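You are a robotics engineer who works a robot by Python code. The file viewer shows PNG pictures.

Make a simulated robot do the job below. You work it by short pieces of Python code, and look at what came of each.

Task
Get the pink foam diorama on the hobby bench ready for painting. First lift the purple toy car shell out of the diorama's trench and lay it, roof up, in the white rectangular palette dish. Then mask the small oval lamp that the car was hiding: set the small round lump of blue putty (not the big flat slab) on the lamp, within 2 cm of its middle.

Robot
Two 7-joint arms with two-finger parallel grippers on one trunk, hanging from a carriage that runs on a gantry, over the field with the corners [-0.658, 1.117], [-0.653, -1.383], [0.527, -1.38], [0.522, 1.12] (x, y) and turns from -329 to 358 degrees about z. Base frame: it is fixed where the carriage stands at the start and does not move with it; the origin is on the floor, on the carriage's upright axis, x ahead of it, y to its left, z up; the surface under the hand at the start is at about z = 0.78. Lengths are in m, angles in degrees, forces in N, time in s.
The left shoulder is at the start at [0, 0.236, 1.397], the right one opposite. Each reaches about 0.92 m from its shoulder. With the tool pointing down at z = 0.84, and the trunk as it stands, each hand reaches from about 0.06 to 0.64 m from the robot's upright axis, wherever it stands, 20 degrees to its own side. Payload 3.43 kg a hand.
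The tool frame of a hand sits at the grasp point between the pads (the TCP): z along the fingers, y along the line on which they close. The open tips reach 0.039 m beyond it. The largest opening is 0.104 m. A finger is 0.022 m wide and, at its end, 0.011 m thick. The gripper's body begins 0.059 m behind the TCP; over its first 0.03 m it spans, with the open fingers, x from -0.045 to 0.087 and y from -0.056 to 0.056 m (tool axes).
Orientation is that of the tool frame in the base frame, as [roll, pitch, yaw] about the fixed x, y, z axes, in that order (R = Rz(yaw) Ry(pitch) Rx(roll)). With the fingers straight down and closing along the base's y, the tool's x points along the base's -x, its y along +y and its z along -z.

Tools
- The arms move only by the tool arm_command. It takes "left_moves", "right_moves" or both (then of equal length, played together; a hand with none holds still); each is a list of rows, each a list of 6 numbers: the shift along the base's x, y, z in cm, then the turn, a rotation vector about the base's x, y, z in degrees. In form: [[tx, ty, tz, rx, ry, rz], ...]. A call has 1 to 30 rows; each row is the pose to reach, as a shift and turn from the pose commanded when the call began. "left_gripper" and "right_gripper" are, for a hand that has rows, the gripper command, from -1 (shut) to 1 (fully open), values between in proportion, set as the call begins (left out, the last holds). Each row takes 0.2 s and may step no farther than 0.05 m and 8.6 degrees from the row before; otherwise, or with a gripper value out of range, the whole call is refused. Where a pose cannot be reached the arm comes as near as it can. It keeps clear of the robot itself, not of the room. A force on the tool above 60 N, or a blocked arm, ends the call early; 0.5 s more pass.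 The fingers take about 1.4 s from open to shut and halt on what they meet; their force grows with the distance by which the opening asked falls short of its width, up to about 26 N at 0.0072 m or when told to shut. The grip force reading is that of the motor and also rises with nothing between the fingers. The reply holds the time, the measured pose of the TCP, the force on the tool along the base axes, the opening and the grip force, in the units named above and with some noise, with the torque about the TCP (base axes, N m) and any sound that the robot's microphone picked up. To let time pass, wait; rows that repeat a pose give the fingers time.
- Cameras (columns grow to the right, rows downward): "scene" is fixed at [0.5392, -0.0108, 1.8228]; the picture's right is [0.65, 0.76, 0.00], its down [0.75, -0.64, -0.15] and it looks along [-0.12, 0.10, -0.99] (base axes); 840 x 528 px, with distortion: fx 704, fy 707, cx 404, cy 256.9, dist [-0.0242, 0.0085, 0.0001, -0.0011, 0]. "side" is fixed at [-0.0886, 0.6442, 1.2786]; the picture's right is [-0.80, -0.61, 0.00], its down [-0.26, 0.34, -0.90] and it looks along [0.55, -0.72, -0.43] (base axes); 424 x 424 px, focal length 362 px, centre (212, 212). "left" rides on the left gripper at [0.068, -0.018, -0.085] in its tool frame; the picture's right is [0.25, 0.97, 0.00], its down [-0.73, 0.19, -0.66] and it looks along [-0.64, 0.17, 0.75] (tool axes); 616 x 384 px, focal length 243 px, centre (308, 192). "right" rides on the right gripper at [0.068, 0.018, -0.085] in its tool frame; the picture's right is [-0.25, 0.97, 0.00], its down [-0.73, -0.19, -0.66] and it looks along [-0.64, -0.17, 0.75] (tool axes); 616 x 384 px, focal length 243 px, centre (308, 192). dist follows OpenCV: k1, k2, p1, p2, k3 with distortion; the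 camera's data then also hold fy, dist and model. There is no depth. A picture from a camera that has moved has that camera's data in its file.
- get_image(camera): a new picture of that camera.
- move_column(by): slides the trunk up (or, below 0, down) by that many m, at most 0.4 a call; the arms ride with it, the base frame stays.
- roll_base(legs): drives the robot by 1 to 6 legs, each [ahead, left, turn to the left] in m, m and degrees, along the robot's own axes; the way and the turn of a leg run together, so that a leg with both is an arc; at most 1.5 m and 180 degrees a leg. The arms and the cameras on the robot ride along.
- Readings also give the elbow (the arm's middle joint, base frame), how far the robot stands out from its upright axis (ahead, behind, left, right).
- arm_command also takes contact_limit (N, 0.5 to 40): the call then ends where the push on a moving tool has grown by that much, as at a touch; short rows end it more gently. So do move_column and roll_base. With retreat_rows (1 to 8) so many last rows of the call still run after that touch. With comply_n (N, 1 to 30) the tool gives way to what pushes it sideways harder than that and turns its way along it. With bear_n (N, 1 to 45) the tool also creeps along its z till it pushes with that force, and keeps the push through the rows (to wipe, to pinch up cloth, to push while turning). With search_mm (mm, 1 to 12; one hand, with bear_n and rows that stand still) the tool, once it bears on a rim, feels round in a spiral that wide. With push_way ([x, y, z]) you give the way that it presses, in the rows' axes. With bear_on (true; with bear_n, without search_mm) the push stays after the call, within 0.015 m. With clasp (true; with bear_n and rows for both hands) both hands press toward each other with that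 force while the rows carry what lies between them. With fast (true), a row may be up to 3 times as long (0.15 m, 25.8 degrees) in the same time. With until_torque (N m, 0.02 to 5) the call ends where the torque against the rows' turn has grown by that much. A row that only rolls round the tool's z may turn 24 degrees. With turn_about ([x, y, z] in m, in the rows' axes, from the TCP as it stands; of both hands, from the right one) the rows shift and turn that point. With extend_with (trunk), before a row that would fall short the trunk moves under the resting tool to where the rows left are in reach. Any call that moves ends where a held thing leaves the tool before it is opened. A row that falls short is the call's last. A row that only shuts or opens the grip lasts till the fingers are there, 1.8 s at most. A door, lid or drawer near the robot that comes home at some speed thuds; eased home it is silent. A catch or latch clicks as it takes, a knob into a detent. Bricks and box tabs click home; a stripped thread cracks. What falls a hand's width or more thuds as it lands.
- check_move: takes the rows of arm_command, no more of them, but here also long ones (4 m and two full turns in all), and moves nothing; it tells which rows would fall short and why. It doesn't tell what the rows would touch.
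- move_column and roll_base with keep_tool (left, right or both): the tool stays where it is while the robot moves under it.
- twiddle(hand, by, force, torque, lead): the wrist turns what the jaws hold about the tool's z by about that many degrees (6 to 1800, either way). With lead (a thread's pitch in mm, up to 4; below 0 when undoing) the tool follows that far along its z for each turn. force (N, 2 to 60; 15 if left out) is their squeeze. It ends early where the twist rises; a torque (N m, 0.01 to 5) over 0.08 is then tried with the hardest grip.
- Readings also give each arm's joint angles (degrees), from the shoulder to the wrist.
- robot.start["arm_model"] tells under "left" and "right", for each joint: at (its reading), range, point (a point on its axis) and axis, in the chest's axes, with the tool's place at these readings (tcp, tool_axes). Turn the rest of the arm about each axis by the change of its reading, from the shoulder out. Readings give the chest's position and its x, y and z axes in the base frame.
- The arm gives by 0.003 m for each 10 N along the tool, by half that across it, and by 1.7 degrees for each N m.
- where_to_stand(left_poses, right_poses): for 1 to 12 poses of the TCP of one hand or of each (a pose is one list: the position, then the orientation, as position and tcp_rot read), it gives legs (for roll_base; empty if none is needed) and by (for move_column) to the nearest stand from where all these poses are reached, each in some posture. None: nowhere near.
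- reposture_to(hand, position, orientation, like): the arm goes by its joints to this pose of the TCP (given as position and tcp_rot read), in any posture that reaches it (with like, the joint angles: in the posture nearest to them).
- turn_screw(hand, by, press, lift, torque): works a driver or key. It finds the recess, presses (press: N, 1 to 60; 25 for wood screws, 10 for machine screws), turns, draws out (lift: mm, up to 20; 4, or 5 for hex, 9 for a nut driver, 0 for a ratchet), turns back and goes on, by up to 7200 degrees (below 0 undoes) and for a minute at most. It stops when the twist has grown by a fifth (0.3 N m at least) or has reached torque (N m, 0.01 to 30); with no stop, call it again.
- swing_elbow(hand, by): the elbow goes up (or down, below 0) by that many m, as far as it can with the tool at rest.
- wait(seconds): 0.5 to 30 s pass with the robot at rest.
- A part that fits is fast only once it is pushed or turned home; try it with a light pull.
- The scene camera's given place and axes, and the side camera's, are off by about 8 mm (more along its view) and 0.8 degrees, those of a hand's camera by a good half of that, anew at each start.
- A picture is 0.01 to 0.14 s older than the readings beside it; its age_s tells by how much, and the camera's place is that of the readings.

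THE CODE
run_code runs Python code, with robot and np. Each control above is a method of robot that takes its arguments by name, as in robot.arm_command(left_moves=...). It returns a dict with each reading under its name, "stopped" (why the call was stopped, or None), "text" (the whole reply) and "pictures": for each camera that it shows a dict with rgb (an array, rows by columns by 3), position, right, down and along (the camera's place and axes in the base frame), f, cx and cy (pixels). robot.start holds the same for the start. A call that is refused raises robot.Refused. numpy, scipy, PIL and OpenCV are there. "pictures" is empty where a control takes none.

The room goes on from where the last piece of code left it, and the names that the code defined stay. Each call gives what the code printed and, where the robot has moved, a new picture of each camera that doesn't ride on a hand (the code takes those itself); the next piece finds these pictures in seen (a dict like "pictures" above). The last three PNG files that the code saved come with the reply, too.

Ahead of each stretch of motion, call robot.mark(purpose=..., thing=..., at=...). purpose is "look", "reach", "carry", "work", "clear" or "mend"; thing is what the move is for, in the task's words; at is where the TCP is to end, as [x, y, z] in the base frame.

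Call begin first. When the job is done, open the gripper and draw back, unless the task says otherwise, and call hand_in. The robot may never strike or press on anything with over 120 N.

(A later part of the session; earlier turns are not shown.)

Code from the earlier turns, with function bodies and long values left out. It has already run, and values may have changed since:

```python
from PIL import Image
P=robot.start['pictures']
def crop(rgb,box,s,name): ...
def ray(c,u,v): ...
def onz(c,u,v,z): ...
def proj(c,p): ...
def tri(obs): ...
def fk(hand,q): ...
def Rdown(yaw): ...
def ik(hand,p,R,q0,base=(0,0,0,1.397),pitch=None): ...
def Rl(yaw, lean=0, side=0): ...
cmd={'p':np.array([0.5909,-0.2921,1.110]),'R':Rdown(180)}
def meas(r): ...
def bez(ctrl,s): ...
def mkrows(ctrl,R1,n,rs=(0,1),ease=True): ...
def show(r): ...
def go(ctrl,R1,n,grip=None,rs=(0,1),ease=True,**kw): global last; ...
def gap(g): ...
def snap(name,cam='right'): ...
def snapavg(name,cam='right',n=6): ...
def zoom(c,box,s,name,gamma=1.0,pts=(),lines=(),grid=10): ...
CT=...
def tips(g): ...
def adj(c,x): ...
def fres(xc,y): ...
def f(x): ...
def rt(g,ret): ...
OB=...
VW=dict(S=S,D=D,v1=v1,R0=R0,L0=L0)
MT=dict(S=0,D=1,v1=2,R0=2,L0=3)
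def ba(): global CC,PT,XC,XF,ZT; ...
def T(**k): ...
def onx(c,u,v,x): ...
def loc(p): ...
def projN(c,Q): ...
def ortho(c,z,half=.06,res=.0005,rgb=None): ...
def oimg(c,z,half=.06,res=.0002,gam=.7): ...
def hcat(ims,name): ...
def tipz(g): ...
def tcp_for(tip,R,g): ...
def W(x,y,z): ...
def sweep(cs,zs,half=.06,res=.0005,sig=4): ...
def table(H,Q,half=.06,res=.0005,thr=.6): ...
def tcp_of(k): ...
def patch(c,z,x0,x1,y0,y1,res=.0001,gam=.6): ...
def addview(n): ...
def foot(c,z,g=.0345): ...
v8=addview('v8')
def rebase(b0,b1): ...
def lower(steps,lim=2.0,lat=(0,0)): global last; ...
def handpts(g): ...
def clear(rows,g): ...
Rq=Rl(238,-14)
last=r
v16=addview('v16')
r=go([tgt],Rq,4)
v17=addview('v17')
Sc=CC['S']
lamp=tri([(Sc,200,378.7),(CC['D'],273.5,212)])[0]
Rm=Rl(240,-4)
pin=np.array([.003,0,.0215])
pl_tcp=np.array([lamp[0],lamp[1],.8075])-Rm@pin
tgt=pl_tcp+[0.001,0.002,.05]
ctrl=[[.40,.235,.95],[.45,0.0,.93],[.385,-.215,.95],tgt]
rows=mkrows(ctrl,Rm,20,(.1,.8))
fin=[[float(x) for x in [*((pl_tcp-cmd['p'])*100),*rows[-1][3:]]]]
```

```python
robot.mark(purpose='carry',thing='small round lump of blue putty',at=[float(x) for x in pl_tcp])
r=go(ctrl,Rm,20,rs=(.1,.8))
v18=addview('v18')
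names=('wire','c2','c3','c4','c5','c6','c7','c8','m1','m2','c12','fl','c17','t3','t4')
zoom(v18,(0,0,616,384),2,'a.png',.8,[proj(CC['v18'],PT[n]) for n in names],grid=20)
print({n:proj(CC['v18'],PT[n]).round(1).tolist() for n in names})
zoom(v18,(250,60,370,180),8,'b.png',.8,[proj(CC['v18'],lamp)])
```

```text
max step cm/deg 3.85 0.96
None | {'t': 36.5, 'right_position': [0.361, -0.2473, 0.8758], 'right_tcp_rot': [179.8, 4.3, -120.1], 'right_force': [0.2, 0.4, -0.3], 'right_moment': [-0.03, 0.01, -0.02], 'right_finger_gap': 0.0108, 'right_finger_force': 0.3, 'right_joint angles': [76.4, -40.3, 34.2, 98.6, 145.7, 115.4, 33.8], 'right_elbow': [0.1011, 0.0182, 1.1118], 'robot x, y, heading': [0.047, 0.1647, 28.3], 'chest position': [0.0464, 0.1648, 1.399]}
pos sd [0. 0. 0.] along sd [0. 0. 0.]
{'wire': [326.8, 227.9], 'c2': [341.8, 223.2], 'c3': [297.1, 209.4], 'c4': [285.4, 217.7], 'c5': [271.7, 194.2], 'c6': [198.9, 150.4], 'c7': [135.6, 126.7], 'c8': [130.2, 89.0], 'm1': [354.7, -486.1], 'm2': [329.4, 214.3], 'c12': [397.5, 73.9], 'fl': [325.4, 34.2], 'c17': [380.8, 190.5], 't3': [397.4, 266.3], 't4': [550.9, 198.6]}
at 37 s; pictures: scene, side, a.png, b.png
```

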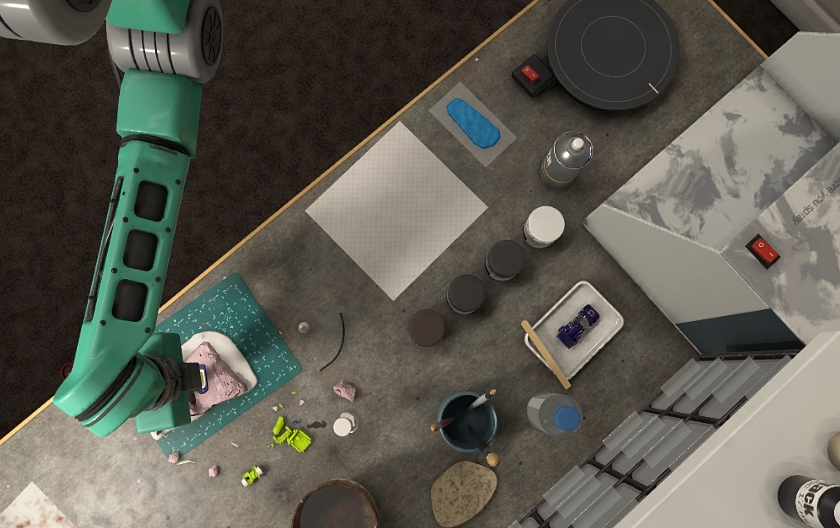

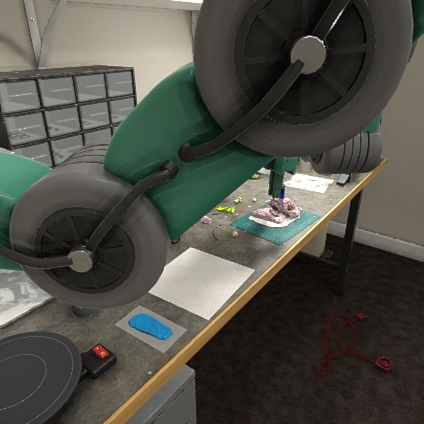

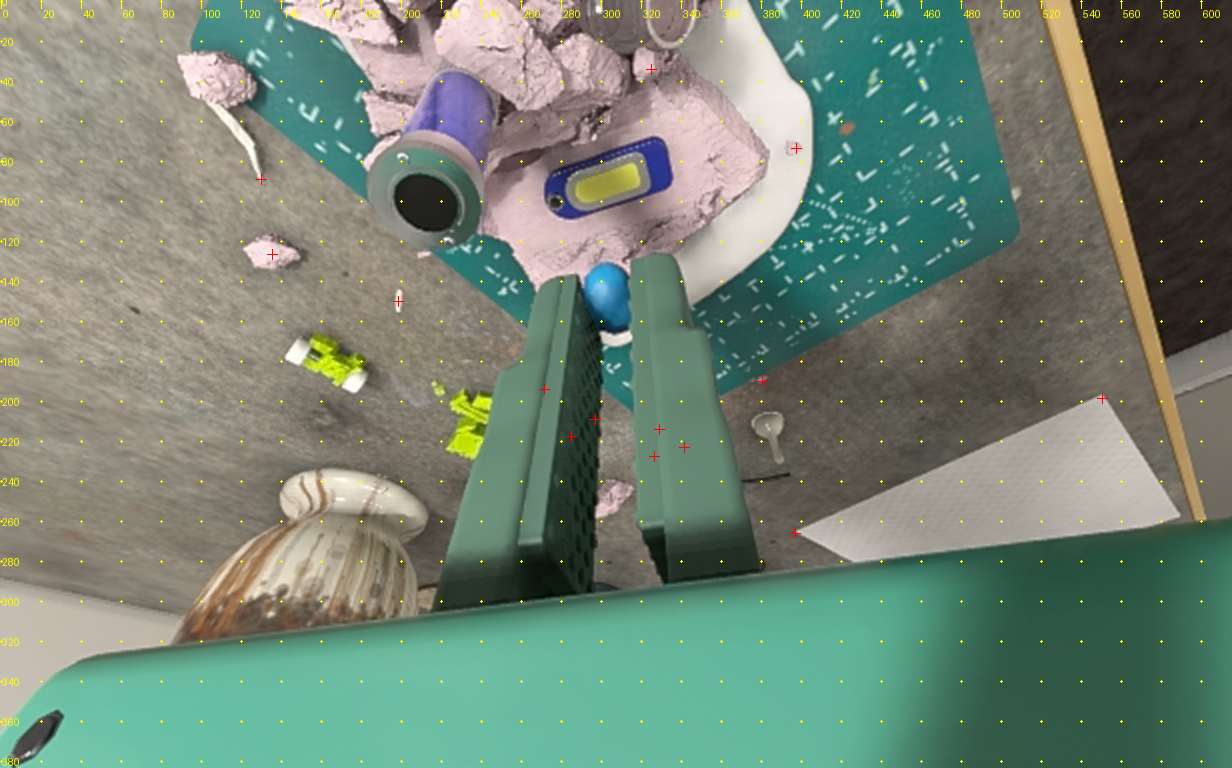

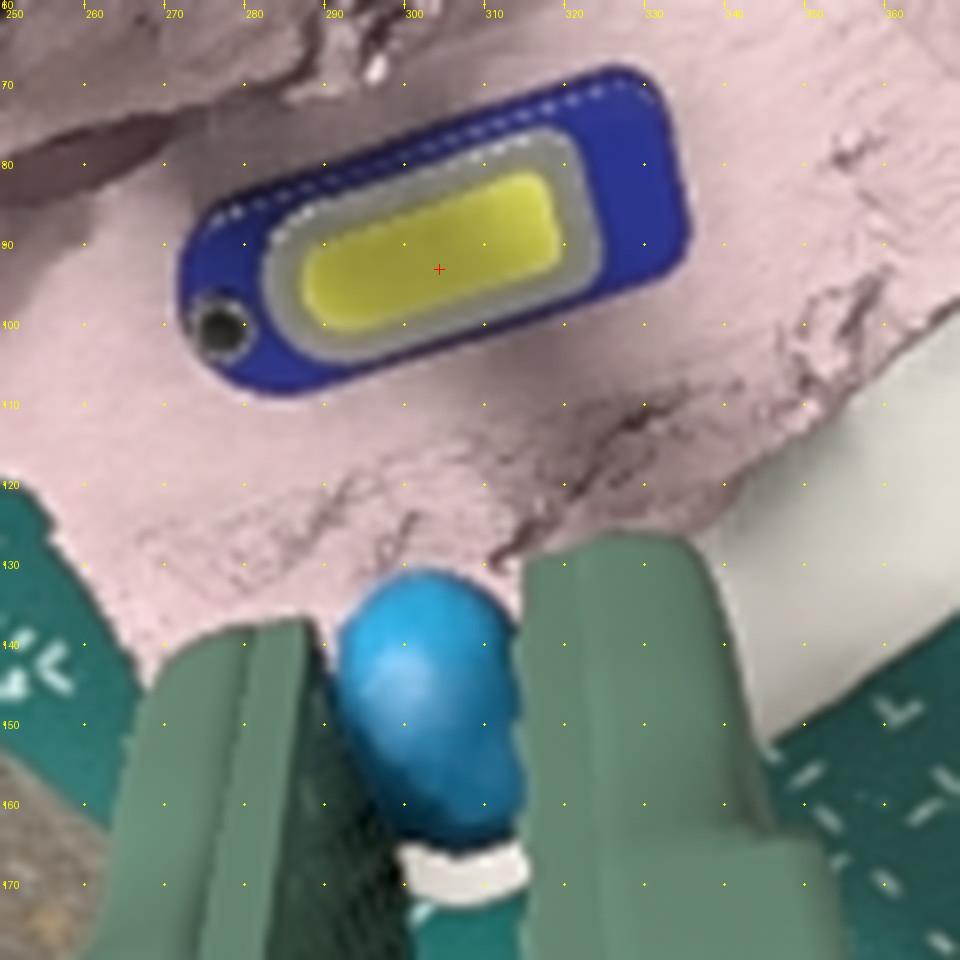

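```python
for n,uv in dict(c6=(198.7,149.7),c7=(135,125.5),c8=(130,89.5),c12=(395.7,73.3),t3=(397.3,265),t4=(551.5,196),post=(212.5,100.5)).items(): OB[n][1]['v18']=uv
VW['v8']=v8; MT['v8']=2
for n,uv in dict(c6=(240.7,122),c7=(201.7,128.3),c8=(187,104.5),wire=(376,134.3),c9=(104.5,64.3),t3=(500.5,138.5),post=(157.3,13),c2=(384.7,119.7)).items(): OB[n][1]['v8']=uv
OB['lamp']=(None,dict(S=(200.1,378.6),D=(273.5,212),v18=(303.4,90.8)))
OB['screw']=(None,dict(S=(201.3,391),v8=(245,38),v18=(277,100.5)))
OB['ye1']=(None,dict(S=(200.8,386),v8=(249.5,29.5),v18=(287.7,95.7)))
OB['ye2']=(None,dict(S=(199.3,371.3),v18=(319,86)))
for k in('v15','v16','v17'): VW.pop(k,None)
ba(); CTc=adj(CT,XC[2])
for n in('lamp','screw','ye1','ye2','post'): print(n,PT[n],loc(PT[n]))
pv,Rv=tcp_of('v18'); print('tcp',pv,last['right_position'],cmd['p'])
# held putty: on its ray, at the depth where it was gripped
o,d=ray(CTc,303.7,148.2)
for z in(.0195,.021,.0225): print(o+d*(z-o[2])/d[2])
print('lamp in tool',Rv.T@(PT['lamp']-pv))
```

```text
rms 7.857271763228217 table 0.7808975557702996 finger [0.0205 0.0008 0.0005 0.0391 0.069  0.1877]
[[-0.0043  0.0038  0.0083  0.0025 -0.0038  0.0045]
 [-0.0007 -0.0037 -0.0019 -0.0084 -0.0023  0.0007]
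 [ 0.0012  0.0015  0.0085  0.0004 -0.0074  0.0022]
 [ 0.0008  0.0027  0.     -0.0002  0.0003 -0.0011]]
  res c8 {'S': [0.9, 0.3], 'D': [-2.4, -0.3], 'v1': [0.1, -0.3], 'v2': [-0.4, -0.4], 'v3': [-0.6, 0.3], 'v4': [-1.2, -0.2], 'v18': [-0.1, -0.6], 'v8': [1.2, 0.3]}
  res c9 {'S': [1.2, 0.2], 'v1': [1.0, -0.1], 'v2': [0.5, -0.1], 'v3': [1.2, -0.1], 'v4': [1.1, 0.1], 'v8': [-17.1, -160.8]}
lamp [ 0.3591 -0.2502  0.798 ] [ 0.0013 -0.0033  0.798 ]
screw [ 0.3741 -0.2588  0.8011] [-0.016  -0.0035  0.8011]
ye1 [ 0.3677 -0.2553  0.7988] [-0.0087 -0.0035  0.7988]
ye2 [ 0.3502 -0.245   0.797 ] [ 0.0116 -0.003   0.797 ]
post [ 0.3582 -0.2919  0.8766] [-0.0183 -0.0401  0.8766]
tcp [ 0.3618 -0.2466  0.8761] [0.361, -0.2473, 0.8758] [ 0.3613 -0.2464  0.8792]
[ 0.0037 -0.0007  0.0195]
[ 0.0029 -0.0009  0.021 ]
[ 0.002  -0.0012  0.0225]
lamp in tool [0.0105 0.0001 0.0775]
at 37 s; pictures: none, as the robot has not moved
```

```python
del OB['c9'][1]['v8']; ba(); CTc=adj(CT,XC[2])
for n in('lamp','screw','ye1','ye2','post'): print(n,PT[n],loc(PT[n]))
pv,Rv=tcp_of('v18'); print('tcp',pv)
for uv in[(308,294.5),(150,315),(500,273)]:
    o,d=ray(CTc,*uv); print('body edge',o+d*(-.059-o[2])/d[2])
pin=np.array([.0035,-.0007,.0198])
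want=PT['lamp']+[0,0,.0058]-Rv@pin; print('want',want,want-pv)
print('post top in tool at set-down',Rv.T@(PT['post']-want),'cap radius',28.5/242.9*((PT['post']-CC['v18']['position'])@CC['v18']['along'])/np.sqrt(1+(95/243)**2))
```

```text
rms 0.558941682032857 table 0.7807661921728193 finger [0.0206 0.0008 0.0006 0.0391 0.0688 0.1874]
[[-0.0029  0.0035  0.008   0.0022 -0.005   0.0041]
 [-0.0005 -0.0033 -0.0021 -0.0081 -0.0027  0.0008]
 [ 0.0011  0.001   0.0086 -0.0026 -0.0069  0.0018]
 [ 0.0009  0.0029  0.     -0.0002  0.0004 -0.0013]]
  res c8 {'S': [1.0, 0.3], 'D': [-2.4, -0.4], 'v1': [0.3, -0.4], 'v2': [-0.1, -0.5], 'v3': [-0.3, 0.2], 'v4': [-0.9, -0.4], 'v18': [-0.3, -0.5], 'v8': [0.3, -0.2]}
  res m1 {'S': [0.3, -1.7], 'D': [-0.3, -0.4], 'v1': [-0.8, 0.3], 'v2': [-0.4, 0.6], 'v3': [0.5, -0.4], 'v4': [0.0, 0.6]}
  res bcap {'S': [-1.0, 0.1], 'D': [0.1, 1.5], 'L0': [0.3, 0.4], 'v9': [0.1, 1.7]}
lamp [ 0.3594 -0.2503  0.7979] [ 0.001  -0.0032  0.7979]
screw [ 0.3747 -0.2587  0.8005] [-0.0165 -0.0031  0.8005]
ye1 [ 0.3683 -0.2553  0.7982] [-0.0092 -0.0032  0.7982]
ye2 [ 0.3505 -0.2451  0.7969] [ 0.0113 -0.003   0.7969]
post [ 0.3589 -0.2921  0.8754] [-0.019  -0.0399  0.8754]
tcp [ 0.3619 -0.2467  0.8762]
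body edge [ 0.02    0.0059 -0.059 ]
body edge [ 0.0195 -0.0275 -0.059 ]
body edge [ 0.0193  0.0372 -0.059 ]
want [ 0.3598 -0.2483  0.8237] [-0.0021 -0.0016 -0.0525]
post top in tool at set-down [ 0.0343 -0.0209 -0.0546] cap radius 0.008447036048984459
at 37 s; pictures: none, as the robot has not moved
```

```python
d=want-pv; tgt=cmd['p']+d
robot.mark(purpose='carry',thing='small round lump of blue putty',at=[float(x) for x in want])
st=np.array([4,5,5,5,5,5,5,5,4,3,2.2,1.7,1.4,1.2]); fr=np.cumsum(st)/st.sum(); fl=np.minimum(1,fr/.4)
rows=[[float(d[0]*100*a),float(d[1]*100*a),float(d[2]*100*b),0,0,0] for a,b in zip(fl,fr)]
r=robot.arm_command(right_moves=rows,contact_limit=2.5); last=r; show(r)
cmd['p']=tgt.copy()
if r['stopped']: cmd['p'][2]=r['right_position'][2]
v19=addview('v19')
zoom(v19,(0,0,616,384),2,'a.png',.8,[proj(CC['v19'],PT[n]) for n in names+('screw','lamp')],grid=20)
print({n:proj(CC['v19'],PT[n]).round(1).tolist() for n in names+('screw','lamp')})
zoom(v19,(245,90,365,210),8,'b.png',.7,[proj(CC['v19'],PT['lamp'])])
S6=snapavg('S6','scene'); D6=snapavg('D6','side')
hcat([zoom(S6,(160,335,240,425),7,None,.7,grid=0),zoom(D6,(245,160,315,230),9,None,.7,grid=0)],'c.png')
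pv,Rv=tcp_of('v19'); print('putty centre - lamp',pv+Rv@pin-PT['lamp'])
```

```text
None | {'t': 39.6, 'right_position': [0.3601, -0.2475, 0.8262], 'right_tcp_rot': [179.8, 4.3, -120.1], 'right_force': [-1.0, 0.1, -0.9], 'right_moment': [0.02, -0.02, 0.01], 'right_finger_gap': 0.0108, 'right_finger_force': 0.3, 'right_joint angles': [76.8, -36.7, 29.3, 93.3, 150.4, 106.0, 37.9], 'right_elbow': [0.106, 0.0155, 1.1049], 'robot x, y, heading': [0.0471, 0.1647, 28.3], 'chest position': [0.0465, 0.1648, 1.399]}
pos sd [0. 0. 0.] along sd [0. 0. 0.]
{'wire': [329.2, 267.7], 'c2': [346.3, 263.5], 'c3': [295.1, 251.0], 'c4': [281.9, 259.0], 'c5': [265.3, 237.0], 'c6': [176.9, 193.9], 'c7': [95.6, 171.1], 'c8': [84.0, 130.6], 'm1': [400.6, -978.3], 'm2': [332.3, 255.6], 'c12': [420.6, 112.4], 'fl': [329.7, 73.9], 'c17': [392.5, 232.7], 't3': [407.4, 301.2], 't4': [589.6, 238.2], 'screw': [268.5, 148.5], 'lamp': [302.0, 136.9]}
pos sd [0. 0. 0.] along sd [0. 0. 0.]
pos sd [0. 0. 0.] along sd [0. 0. 0.]
putty centre - lamp [0.0001 0.0012 0.0084]
at 40 s; pictures: scene, side, a.png, b.png, c.png
```

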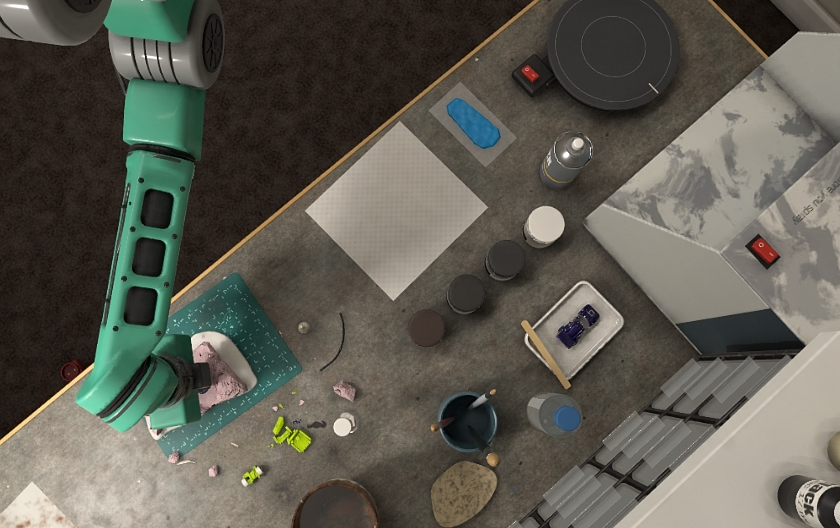

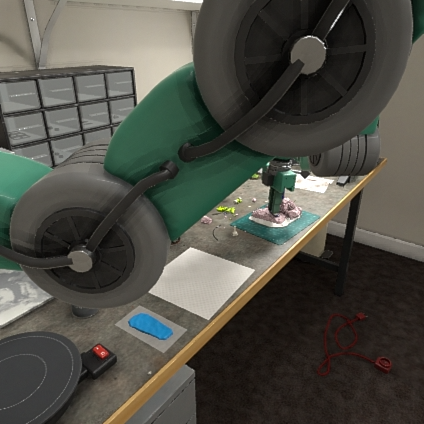

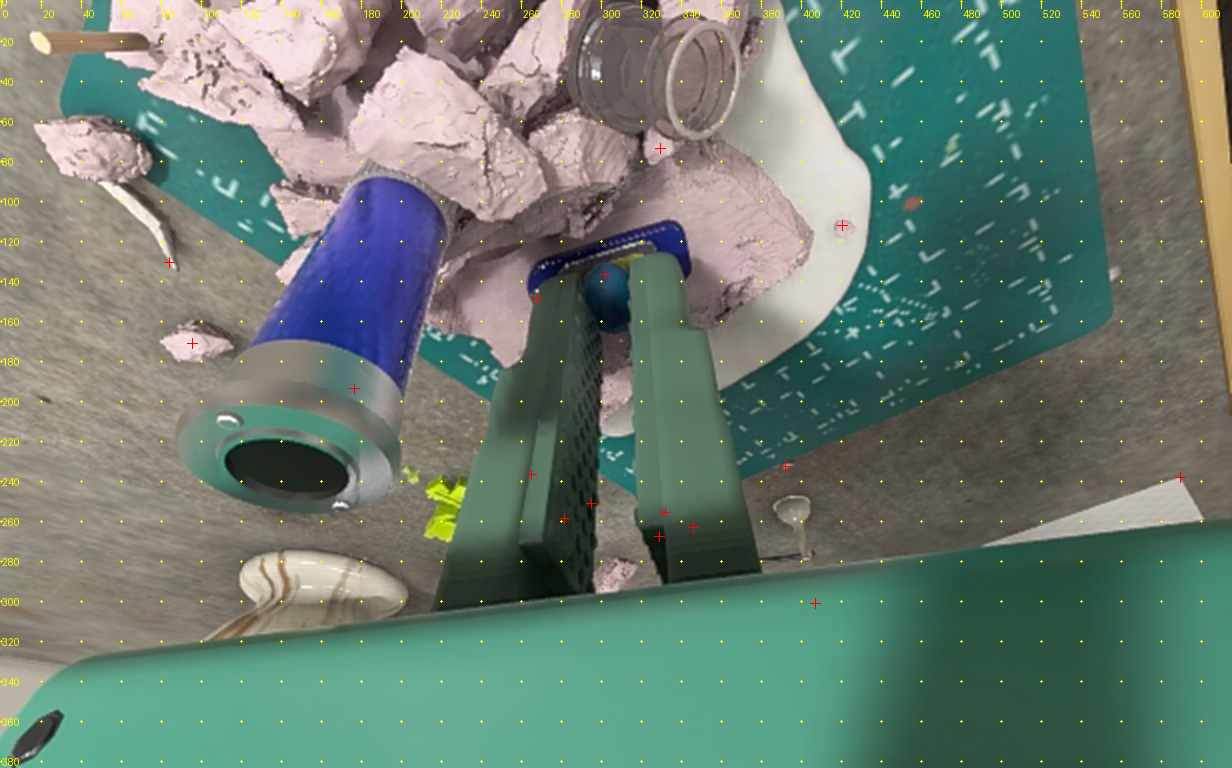

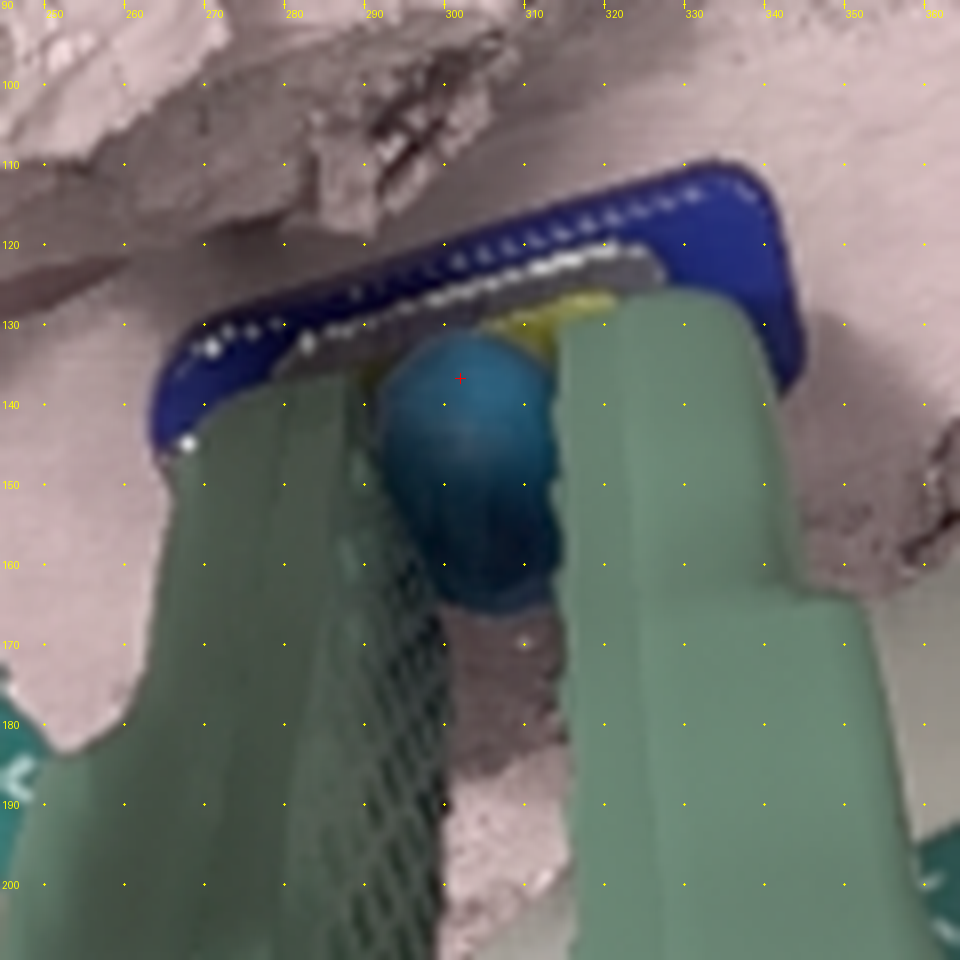

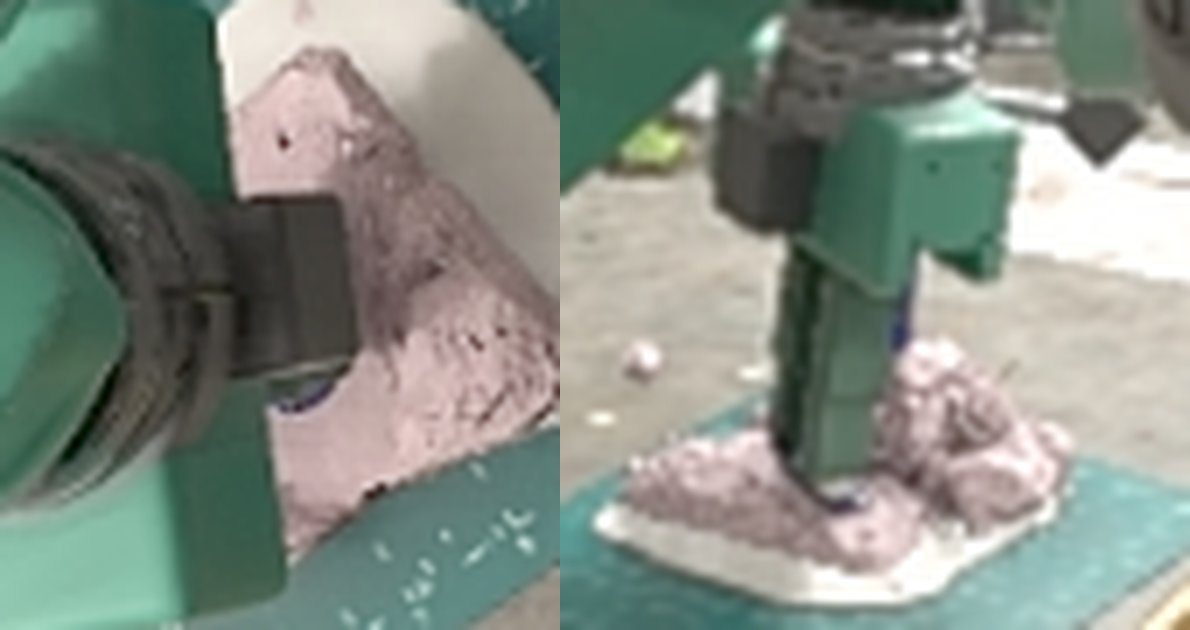

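```python
robot.mark(purpose='carry',thing='small round lump of blue putty',at=[float(x) for x in cmd['p']+[0,-.001,-.003]])
r=lower([.001,.001,.001],lim=2.0,lat=(-.0002,-.001))
v20=addview('v20')
zoom(v20,(245,90,365,210),8,'b.png',.7,[proj(CC['v20'],PT['lamp'])])
pv,Rv=tcp_of('v20'); print('putty centre - lamp',pv+Rv@pin-PT['lamp'],'post',Rv.T@(PT['post']-pv))
```

```text
None | {'t': 40.5, 'right_position': [0.3572, -0.2487, 0.821], 'right_tcp_rot': [179.8, 4.3, -120.1], 'right_force': [0.5, 0.2, 1.7], 'right_moment': [-0.01, 0.0, 0.03], 'right_finger_gap': 0.0108, 'right_finger_force': 0.4, 'right_joint angles': [77.0, -36.4, 28.9, 92.8, 150.8, 105.1, 38.0], 'right_elbow': [0.106, 0.0155, 1.1049], 'robot x, y, heading': [0.0471, 0.1647, 28.3], 'chest position': [0.0465, 0.1648, 1.399]}
pos sd [0. 0. 0.] along sd [0. 0. 0.]
putty centre - lamp [-0.0008 -0.0005  0.0039] post [ 0.0335 -0.0215 -0.0563]
at 41 s; pictures: scene, side, b.png
```

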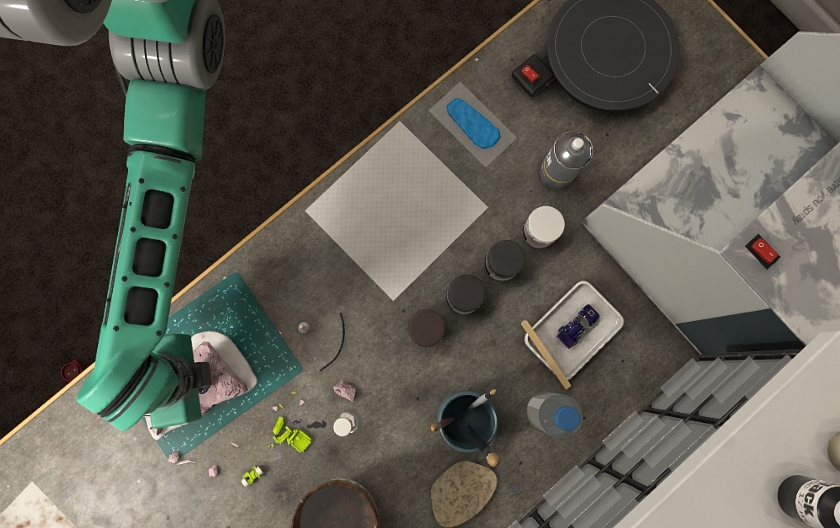

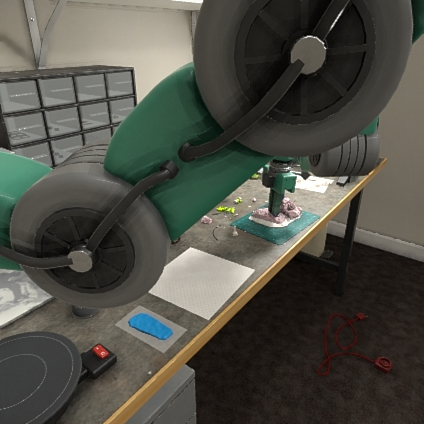

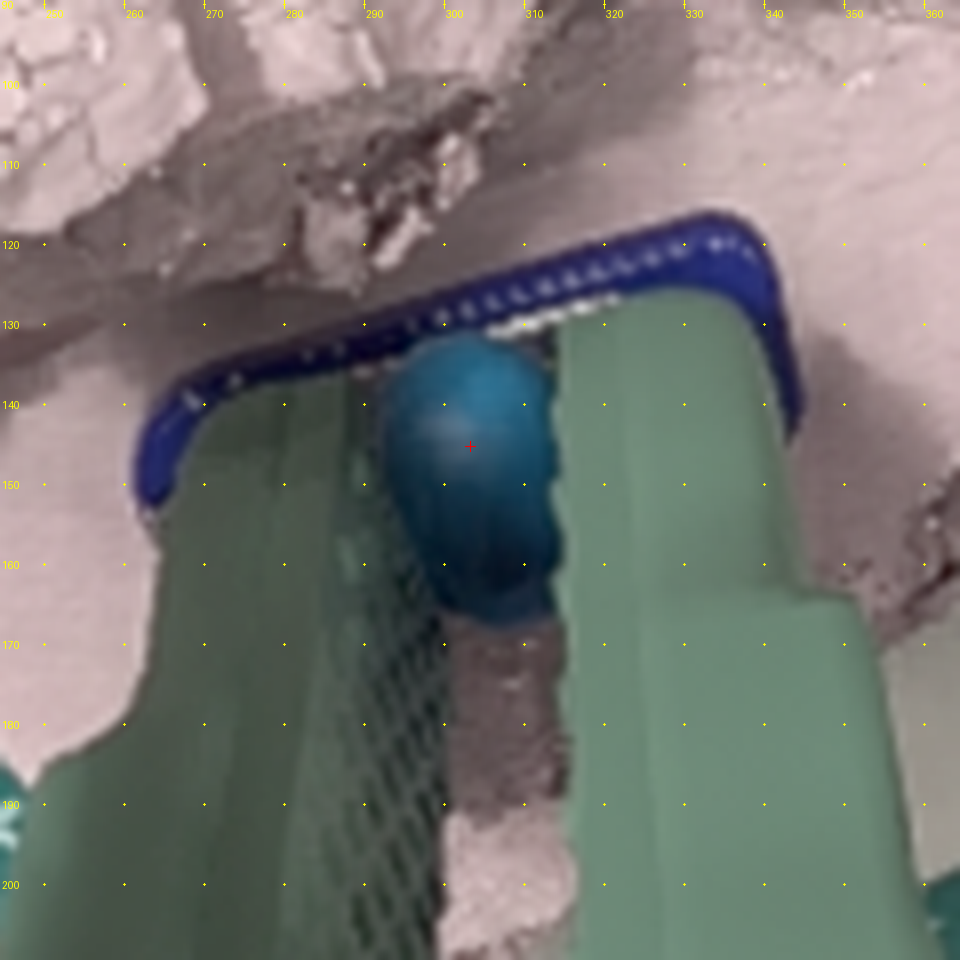

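```python
robot.mark(purpose='clear',thing='small round lump of blue putty',at=[float(x) for x in cmd['p']+[0.004,0.01,.12]])
r=robot.arm_command(right_moves=[[0,0,.15,0,0,0],[0,0,.25,0,0,0]],right_gripper=gap(.024)); last=r; show(r); cmd['p']=cmd['p']+[0,0,.0025]
v21=addview('v21')
zoom(v21,(245,90,365,210),8,'b.png',.7,[proj(CC['v21'],PT['lamp'])])
```

```text
None | {'t': 41.4, 'right_position': [0.3573, -0.2491, 0.8239], 'right_tcp_rot': [179.8, 4.3, -120.1], 'right_force': [-0.2, -0.2, -0.2], 'right_moment': [0.03, -0.01, 0.0], 'right_finger_gap': 0.0238, 'right_finger_force': 0.0, 'right_joint angles': [77.0, -36.6, 29.1, 93.2, 150.6, 105.6, 37.8], 'right_elbow': [0.106, 0.0155, 1.1049], 'robot x, y, heading': [0.0471, 0.1647, 28.3], 'chest position': [0.0465, 0.1648, 1.399]}
pos sd [0. 0. 0.] along sd [0. 0. 0.]
at 41 s; pictures: scene, side, b.png
```

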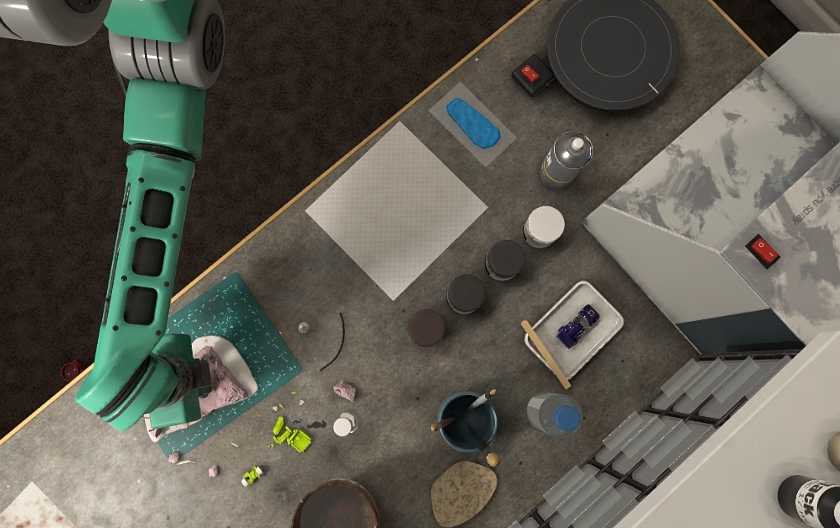

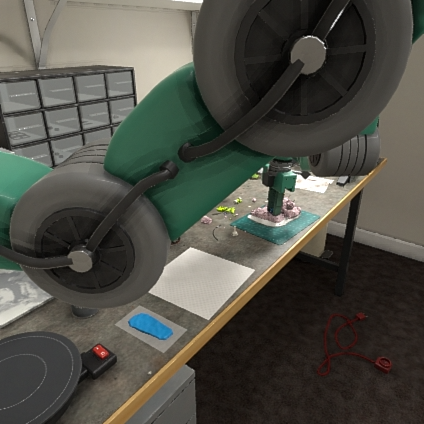

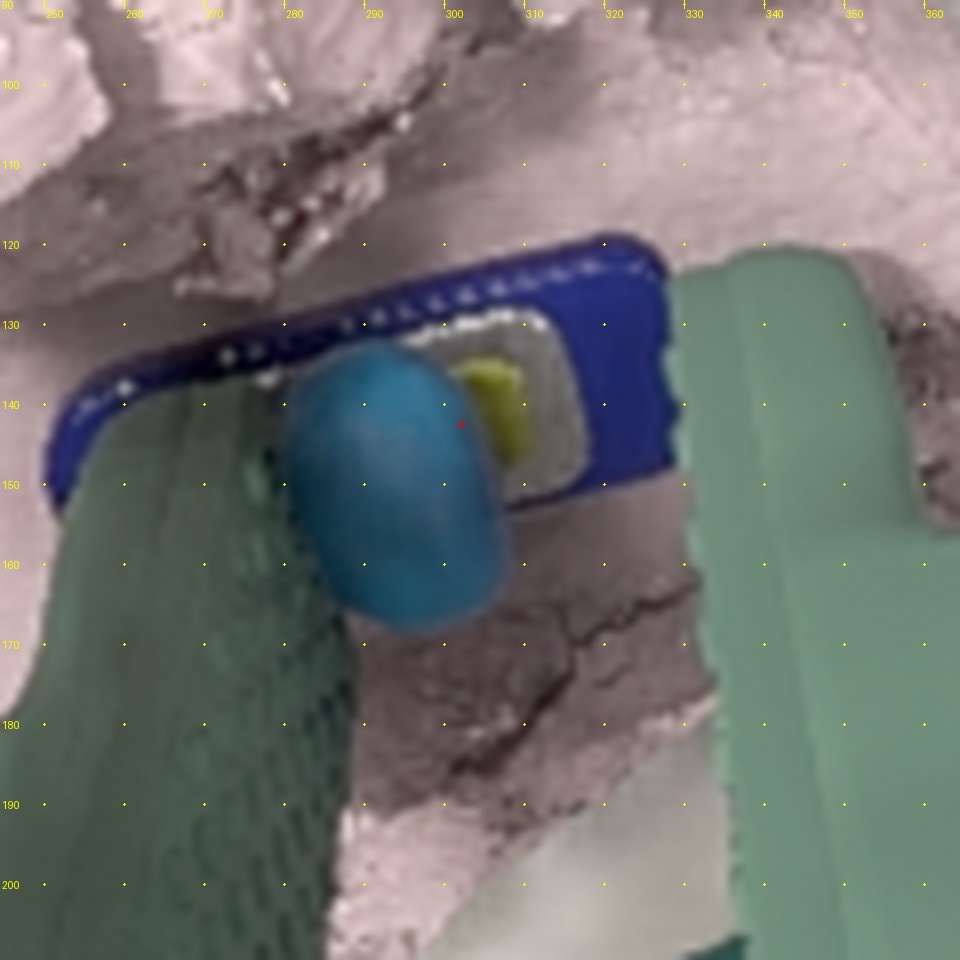

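```python
zoom(v21,(0,0,616,384),2,'a.png',.8,[proj(CC['v21'],PT[n]) for n in names+('screw','lamp','post')],grid=20)
zoom(v20,(0,0,616,384),2,'b.png',.8,[proj(CC['v20'],PT[n]) for n in names+('screw','lamp','post')],grid=20)
S7=snapavg('S7','scene')
hcat([zoom(S6,(130,310,280,470),4,None,.7,grid=10),zoom(S7,(130,310,280,470),4,None,.7,grid=10)],'c.png')
```

```text
pos sd [0. 0. 0.] along sd [0. 0. 0.]
at 41 s; pictures: a.png, b.png, c.png
```

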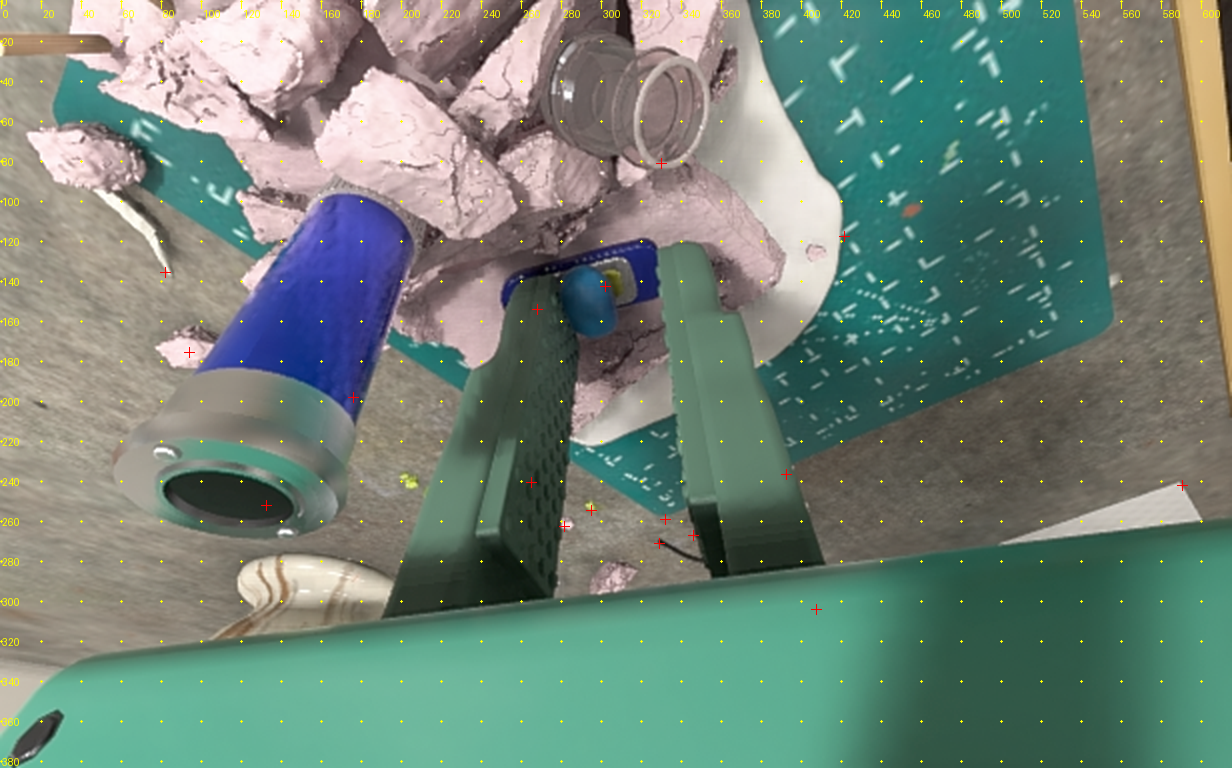

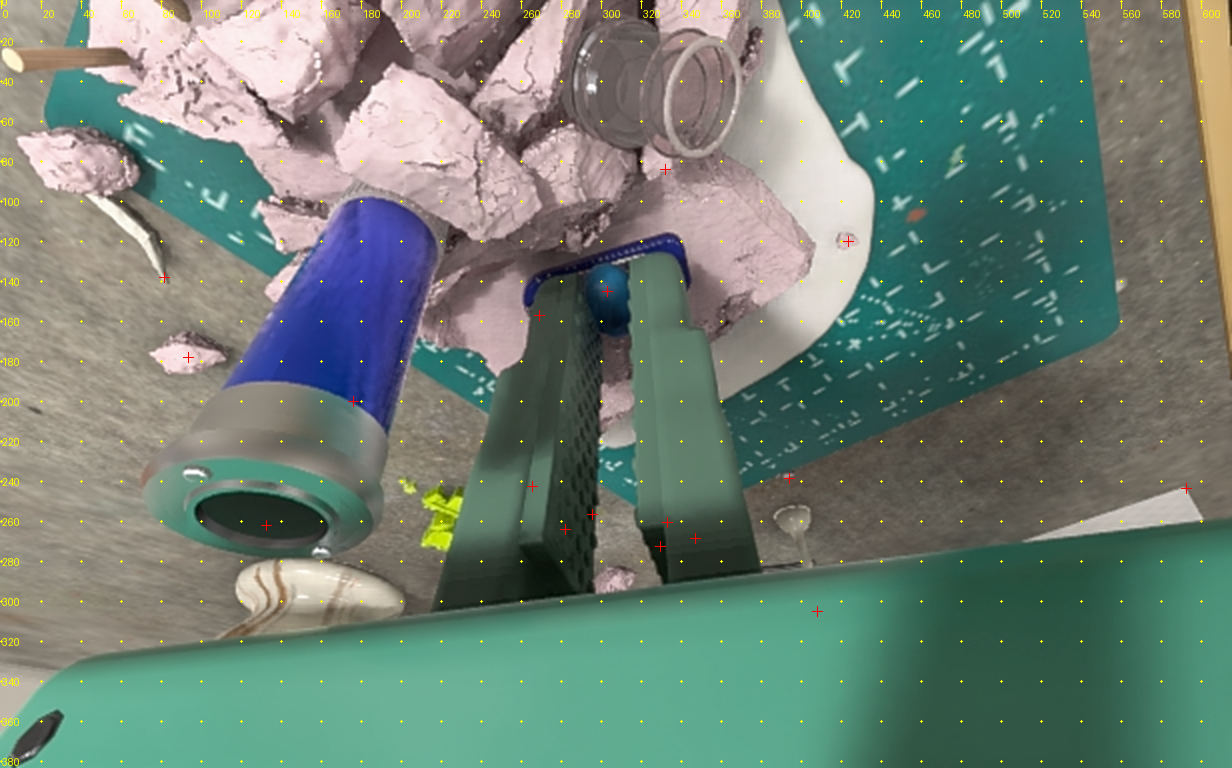

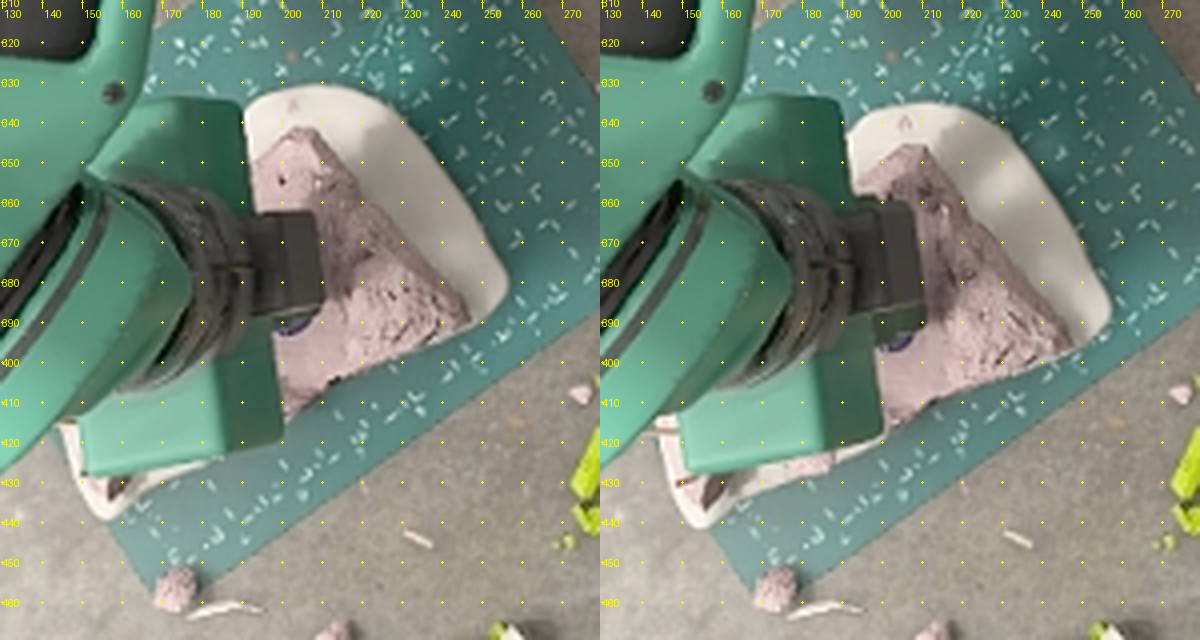

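```python
away=-Rm[:,1]; away[2]=0
rows=[[float(away[0]*s),float(away[1]*s),z,0,0,0] for s,z in[(.03,.15),(.15,.35),(.27,.65),(.33,1.2),(.35,2.0),(.35,3.0)]]
robot.mark(purpose='clear',thing='small round lump of blue putty',at=[float(x) for x in cmd['p']+np.array(rows[-1][:3])/100])
r=robot.arm_command(right_moves=rows); last=r; show(r); cmd['p']=cmd['p']+np.array(rows[-1][:3])/100
v22=addview('v22')
zoom(v22,(235,60,365,190),8,'b.png',.7)
```

```text
None | {'t': 43.0, 'right_position': [0.3625, -0.2515, 0.8543], 'right_tcp_rot': [179.9, 4.2, -120.1], 'right_force': [0.2, 0.4, 0.6], 'right_moment': [0.02, 0.0, -0.02], 'right_finger_gap': 0.0238, 'right_finger_force': 0.1, 'right_joint angles': [76.7, -38.1, 31.9, 96.1, 147.7, 111.4, 35.5], 'right_elbow': [0.1032, 0.0147, 1.1084], 'robot x, y, heading': [0.0471, 0.1647, 28.3], 'chest position': [0.0465, 0.1648, 1.399]}
pos sd [0. 0. 0.] along sd [0. 0. 0.]
at 43 s; pictures: scene, side, b.png
```

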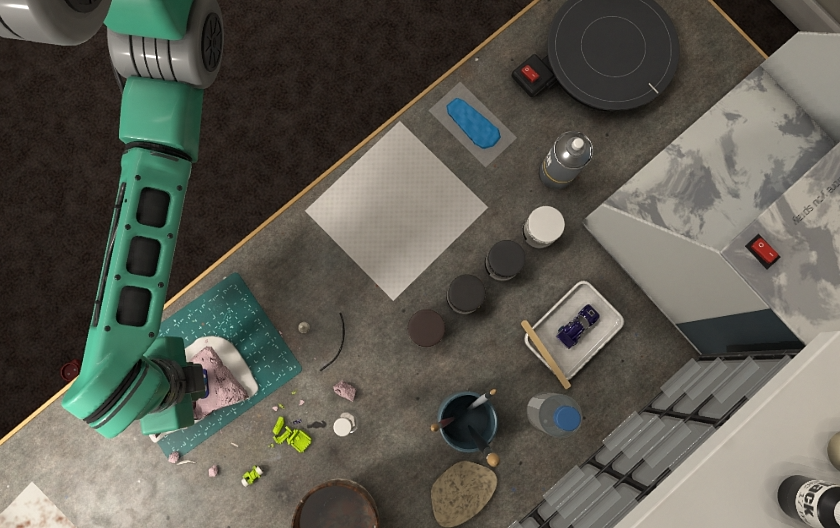

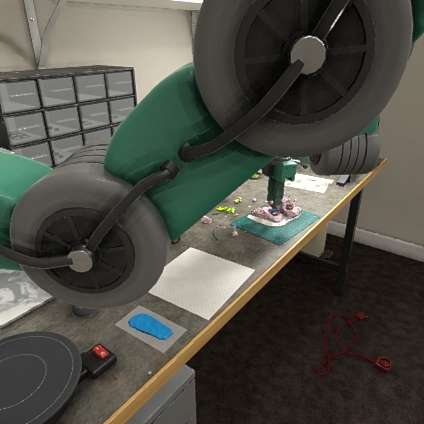

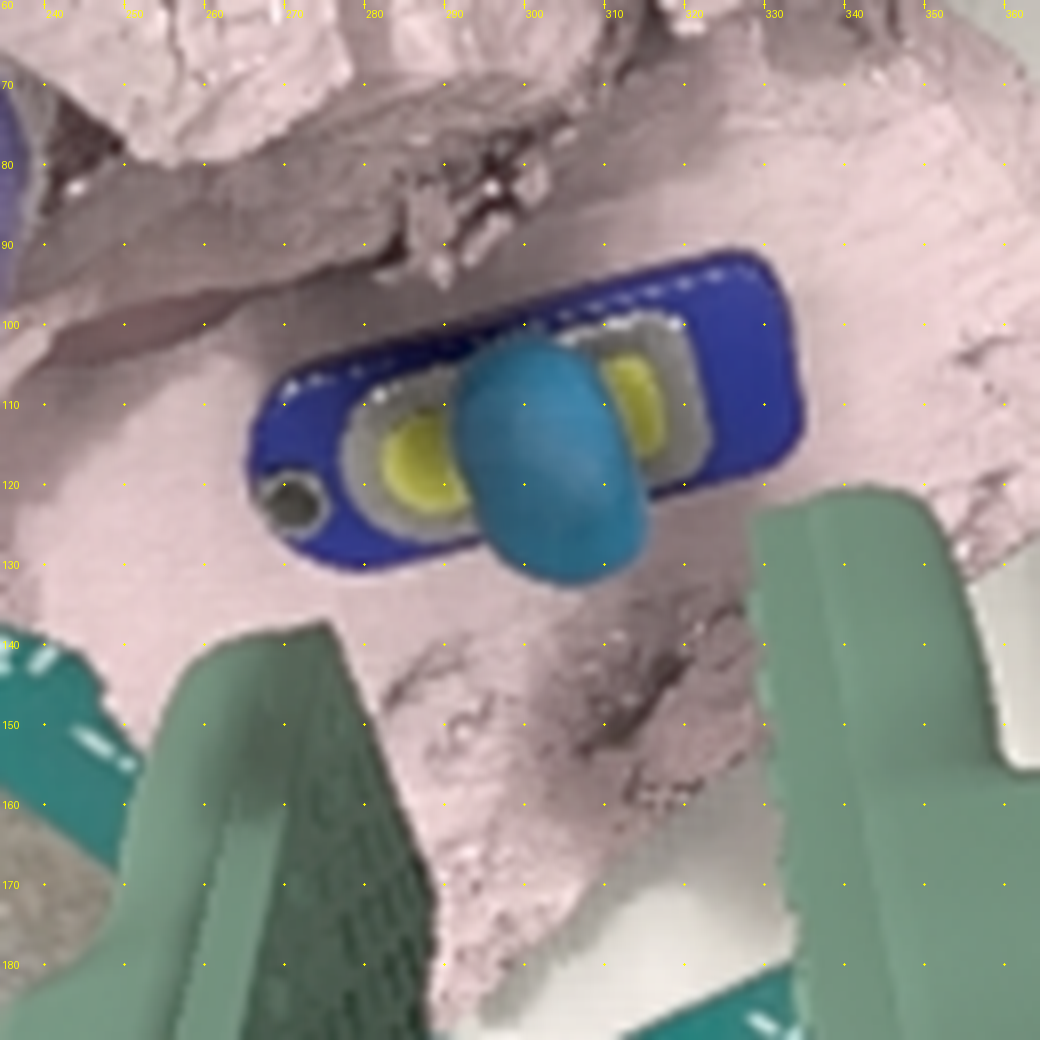

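```python
tgt=np.array([0.38,-0.07,0.99]); ctrl=[cmd['p']+[0,.005,.11],tgt]
print(robot.check_move(right_moves=mkrows(ctrl,Rm,10))['text'], clear(mkrows(ctrl,Rm,30),.104))
robot.mark(purpose='clear',thing='small round lump of blue putty',at=[float(x) for x in tgt])
r=go(ctrl,Rm,10,grip=1.0)
S8=snapavg('S8','scene'); D8=snapavg('D8','side')
hcat([zoom(S8,(130,315,270,455),5,None,.75,grid=0),zoom(D8,(245,170,315,240),10,None,.75,grid=0)],'a.png')
zoom(S8,(500,260,650,410),6,'b.png',.75,grid=0)
Image.fromarray(np.clip(np.abs(S8['rgb'].astype(int)-P['scene']['rgb'])*3,0,255).astype(np.uint8)).save('c.png')
im=S8['rgb'][360:405,185:220].astype(int); m=(im[...,2]-im[...,0]>60)&(im[...,1]-im[...,0]>35); vv,uu=np.nonzero(m)
pc=onz(CC['S'],uu.mean()+185,vv.mean()+360,.804); print('putty',pc,m.sum())
c=CC['v22']; l=onz(c,300,113.8,.798); print('lamp',l,'putty by hand camera',onz(c,303,117,.804),'dist',np.linalg.norm((pc-l)[:2]))
```

```text
max step cm/deg 3.24 0.0
max step cm/deg 1.09 0.0
every row is in reach {'can': np.float64(0.364), 'jarW': np.float64(0.334), 'jar3': np.float64(0.277), 'jar2': np.float64(0.219), 'jar1': np.float64(0.166), 'post': np.float64(0.034), 'vial': np.float64(0.108), 'brush': np.float64(0.138)}
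max step cm/deg 3.24 0.0
None | {'t': 45.4, 'right_position': [0.3806, -0.0667, 0.988], 'right_tcp_rot': [-180.0, 4.3, -120.2], 'right_force': [0.5, 0.0, -0.6], 'right_moment': [-0.01, -0.01, 0.03], 'right_finger_gap': 0.104, 'right_finger_force': 0.0, 'right_joint angles': [38.4, -53.9, 32.5, 126.7, 136.8, 130.5, 63.8], 'right_elbow': [0.0019, -0.0148, 1.1385], 'robot x, y, heading': [0.0471, 0.1647, 28.3], 'chest position': [0.0465, 0.1648, 1.3989]}
pos sd [0. 0. 0.] along sd [0. 0. 0.]
pos sd [0. 0. 0.] along sd [0. 0. 0.]
putty [ 0.3637 -0.252   0.804 ] 62
lamp [ 0.3663 -0.2531  0.798 ] putty by hand camera [ 0.3642 -0.2527  0.804 ] dist 0.0028518230050948363
at 45 s; pictures: scene, side, a.png, b.png, c.png
```

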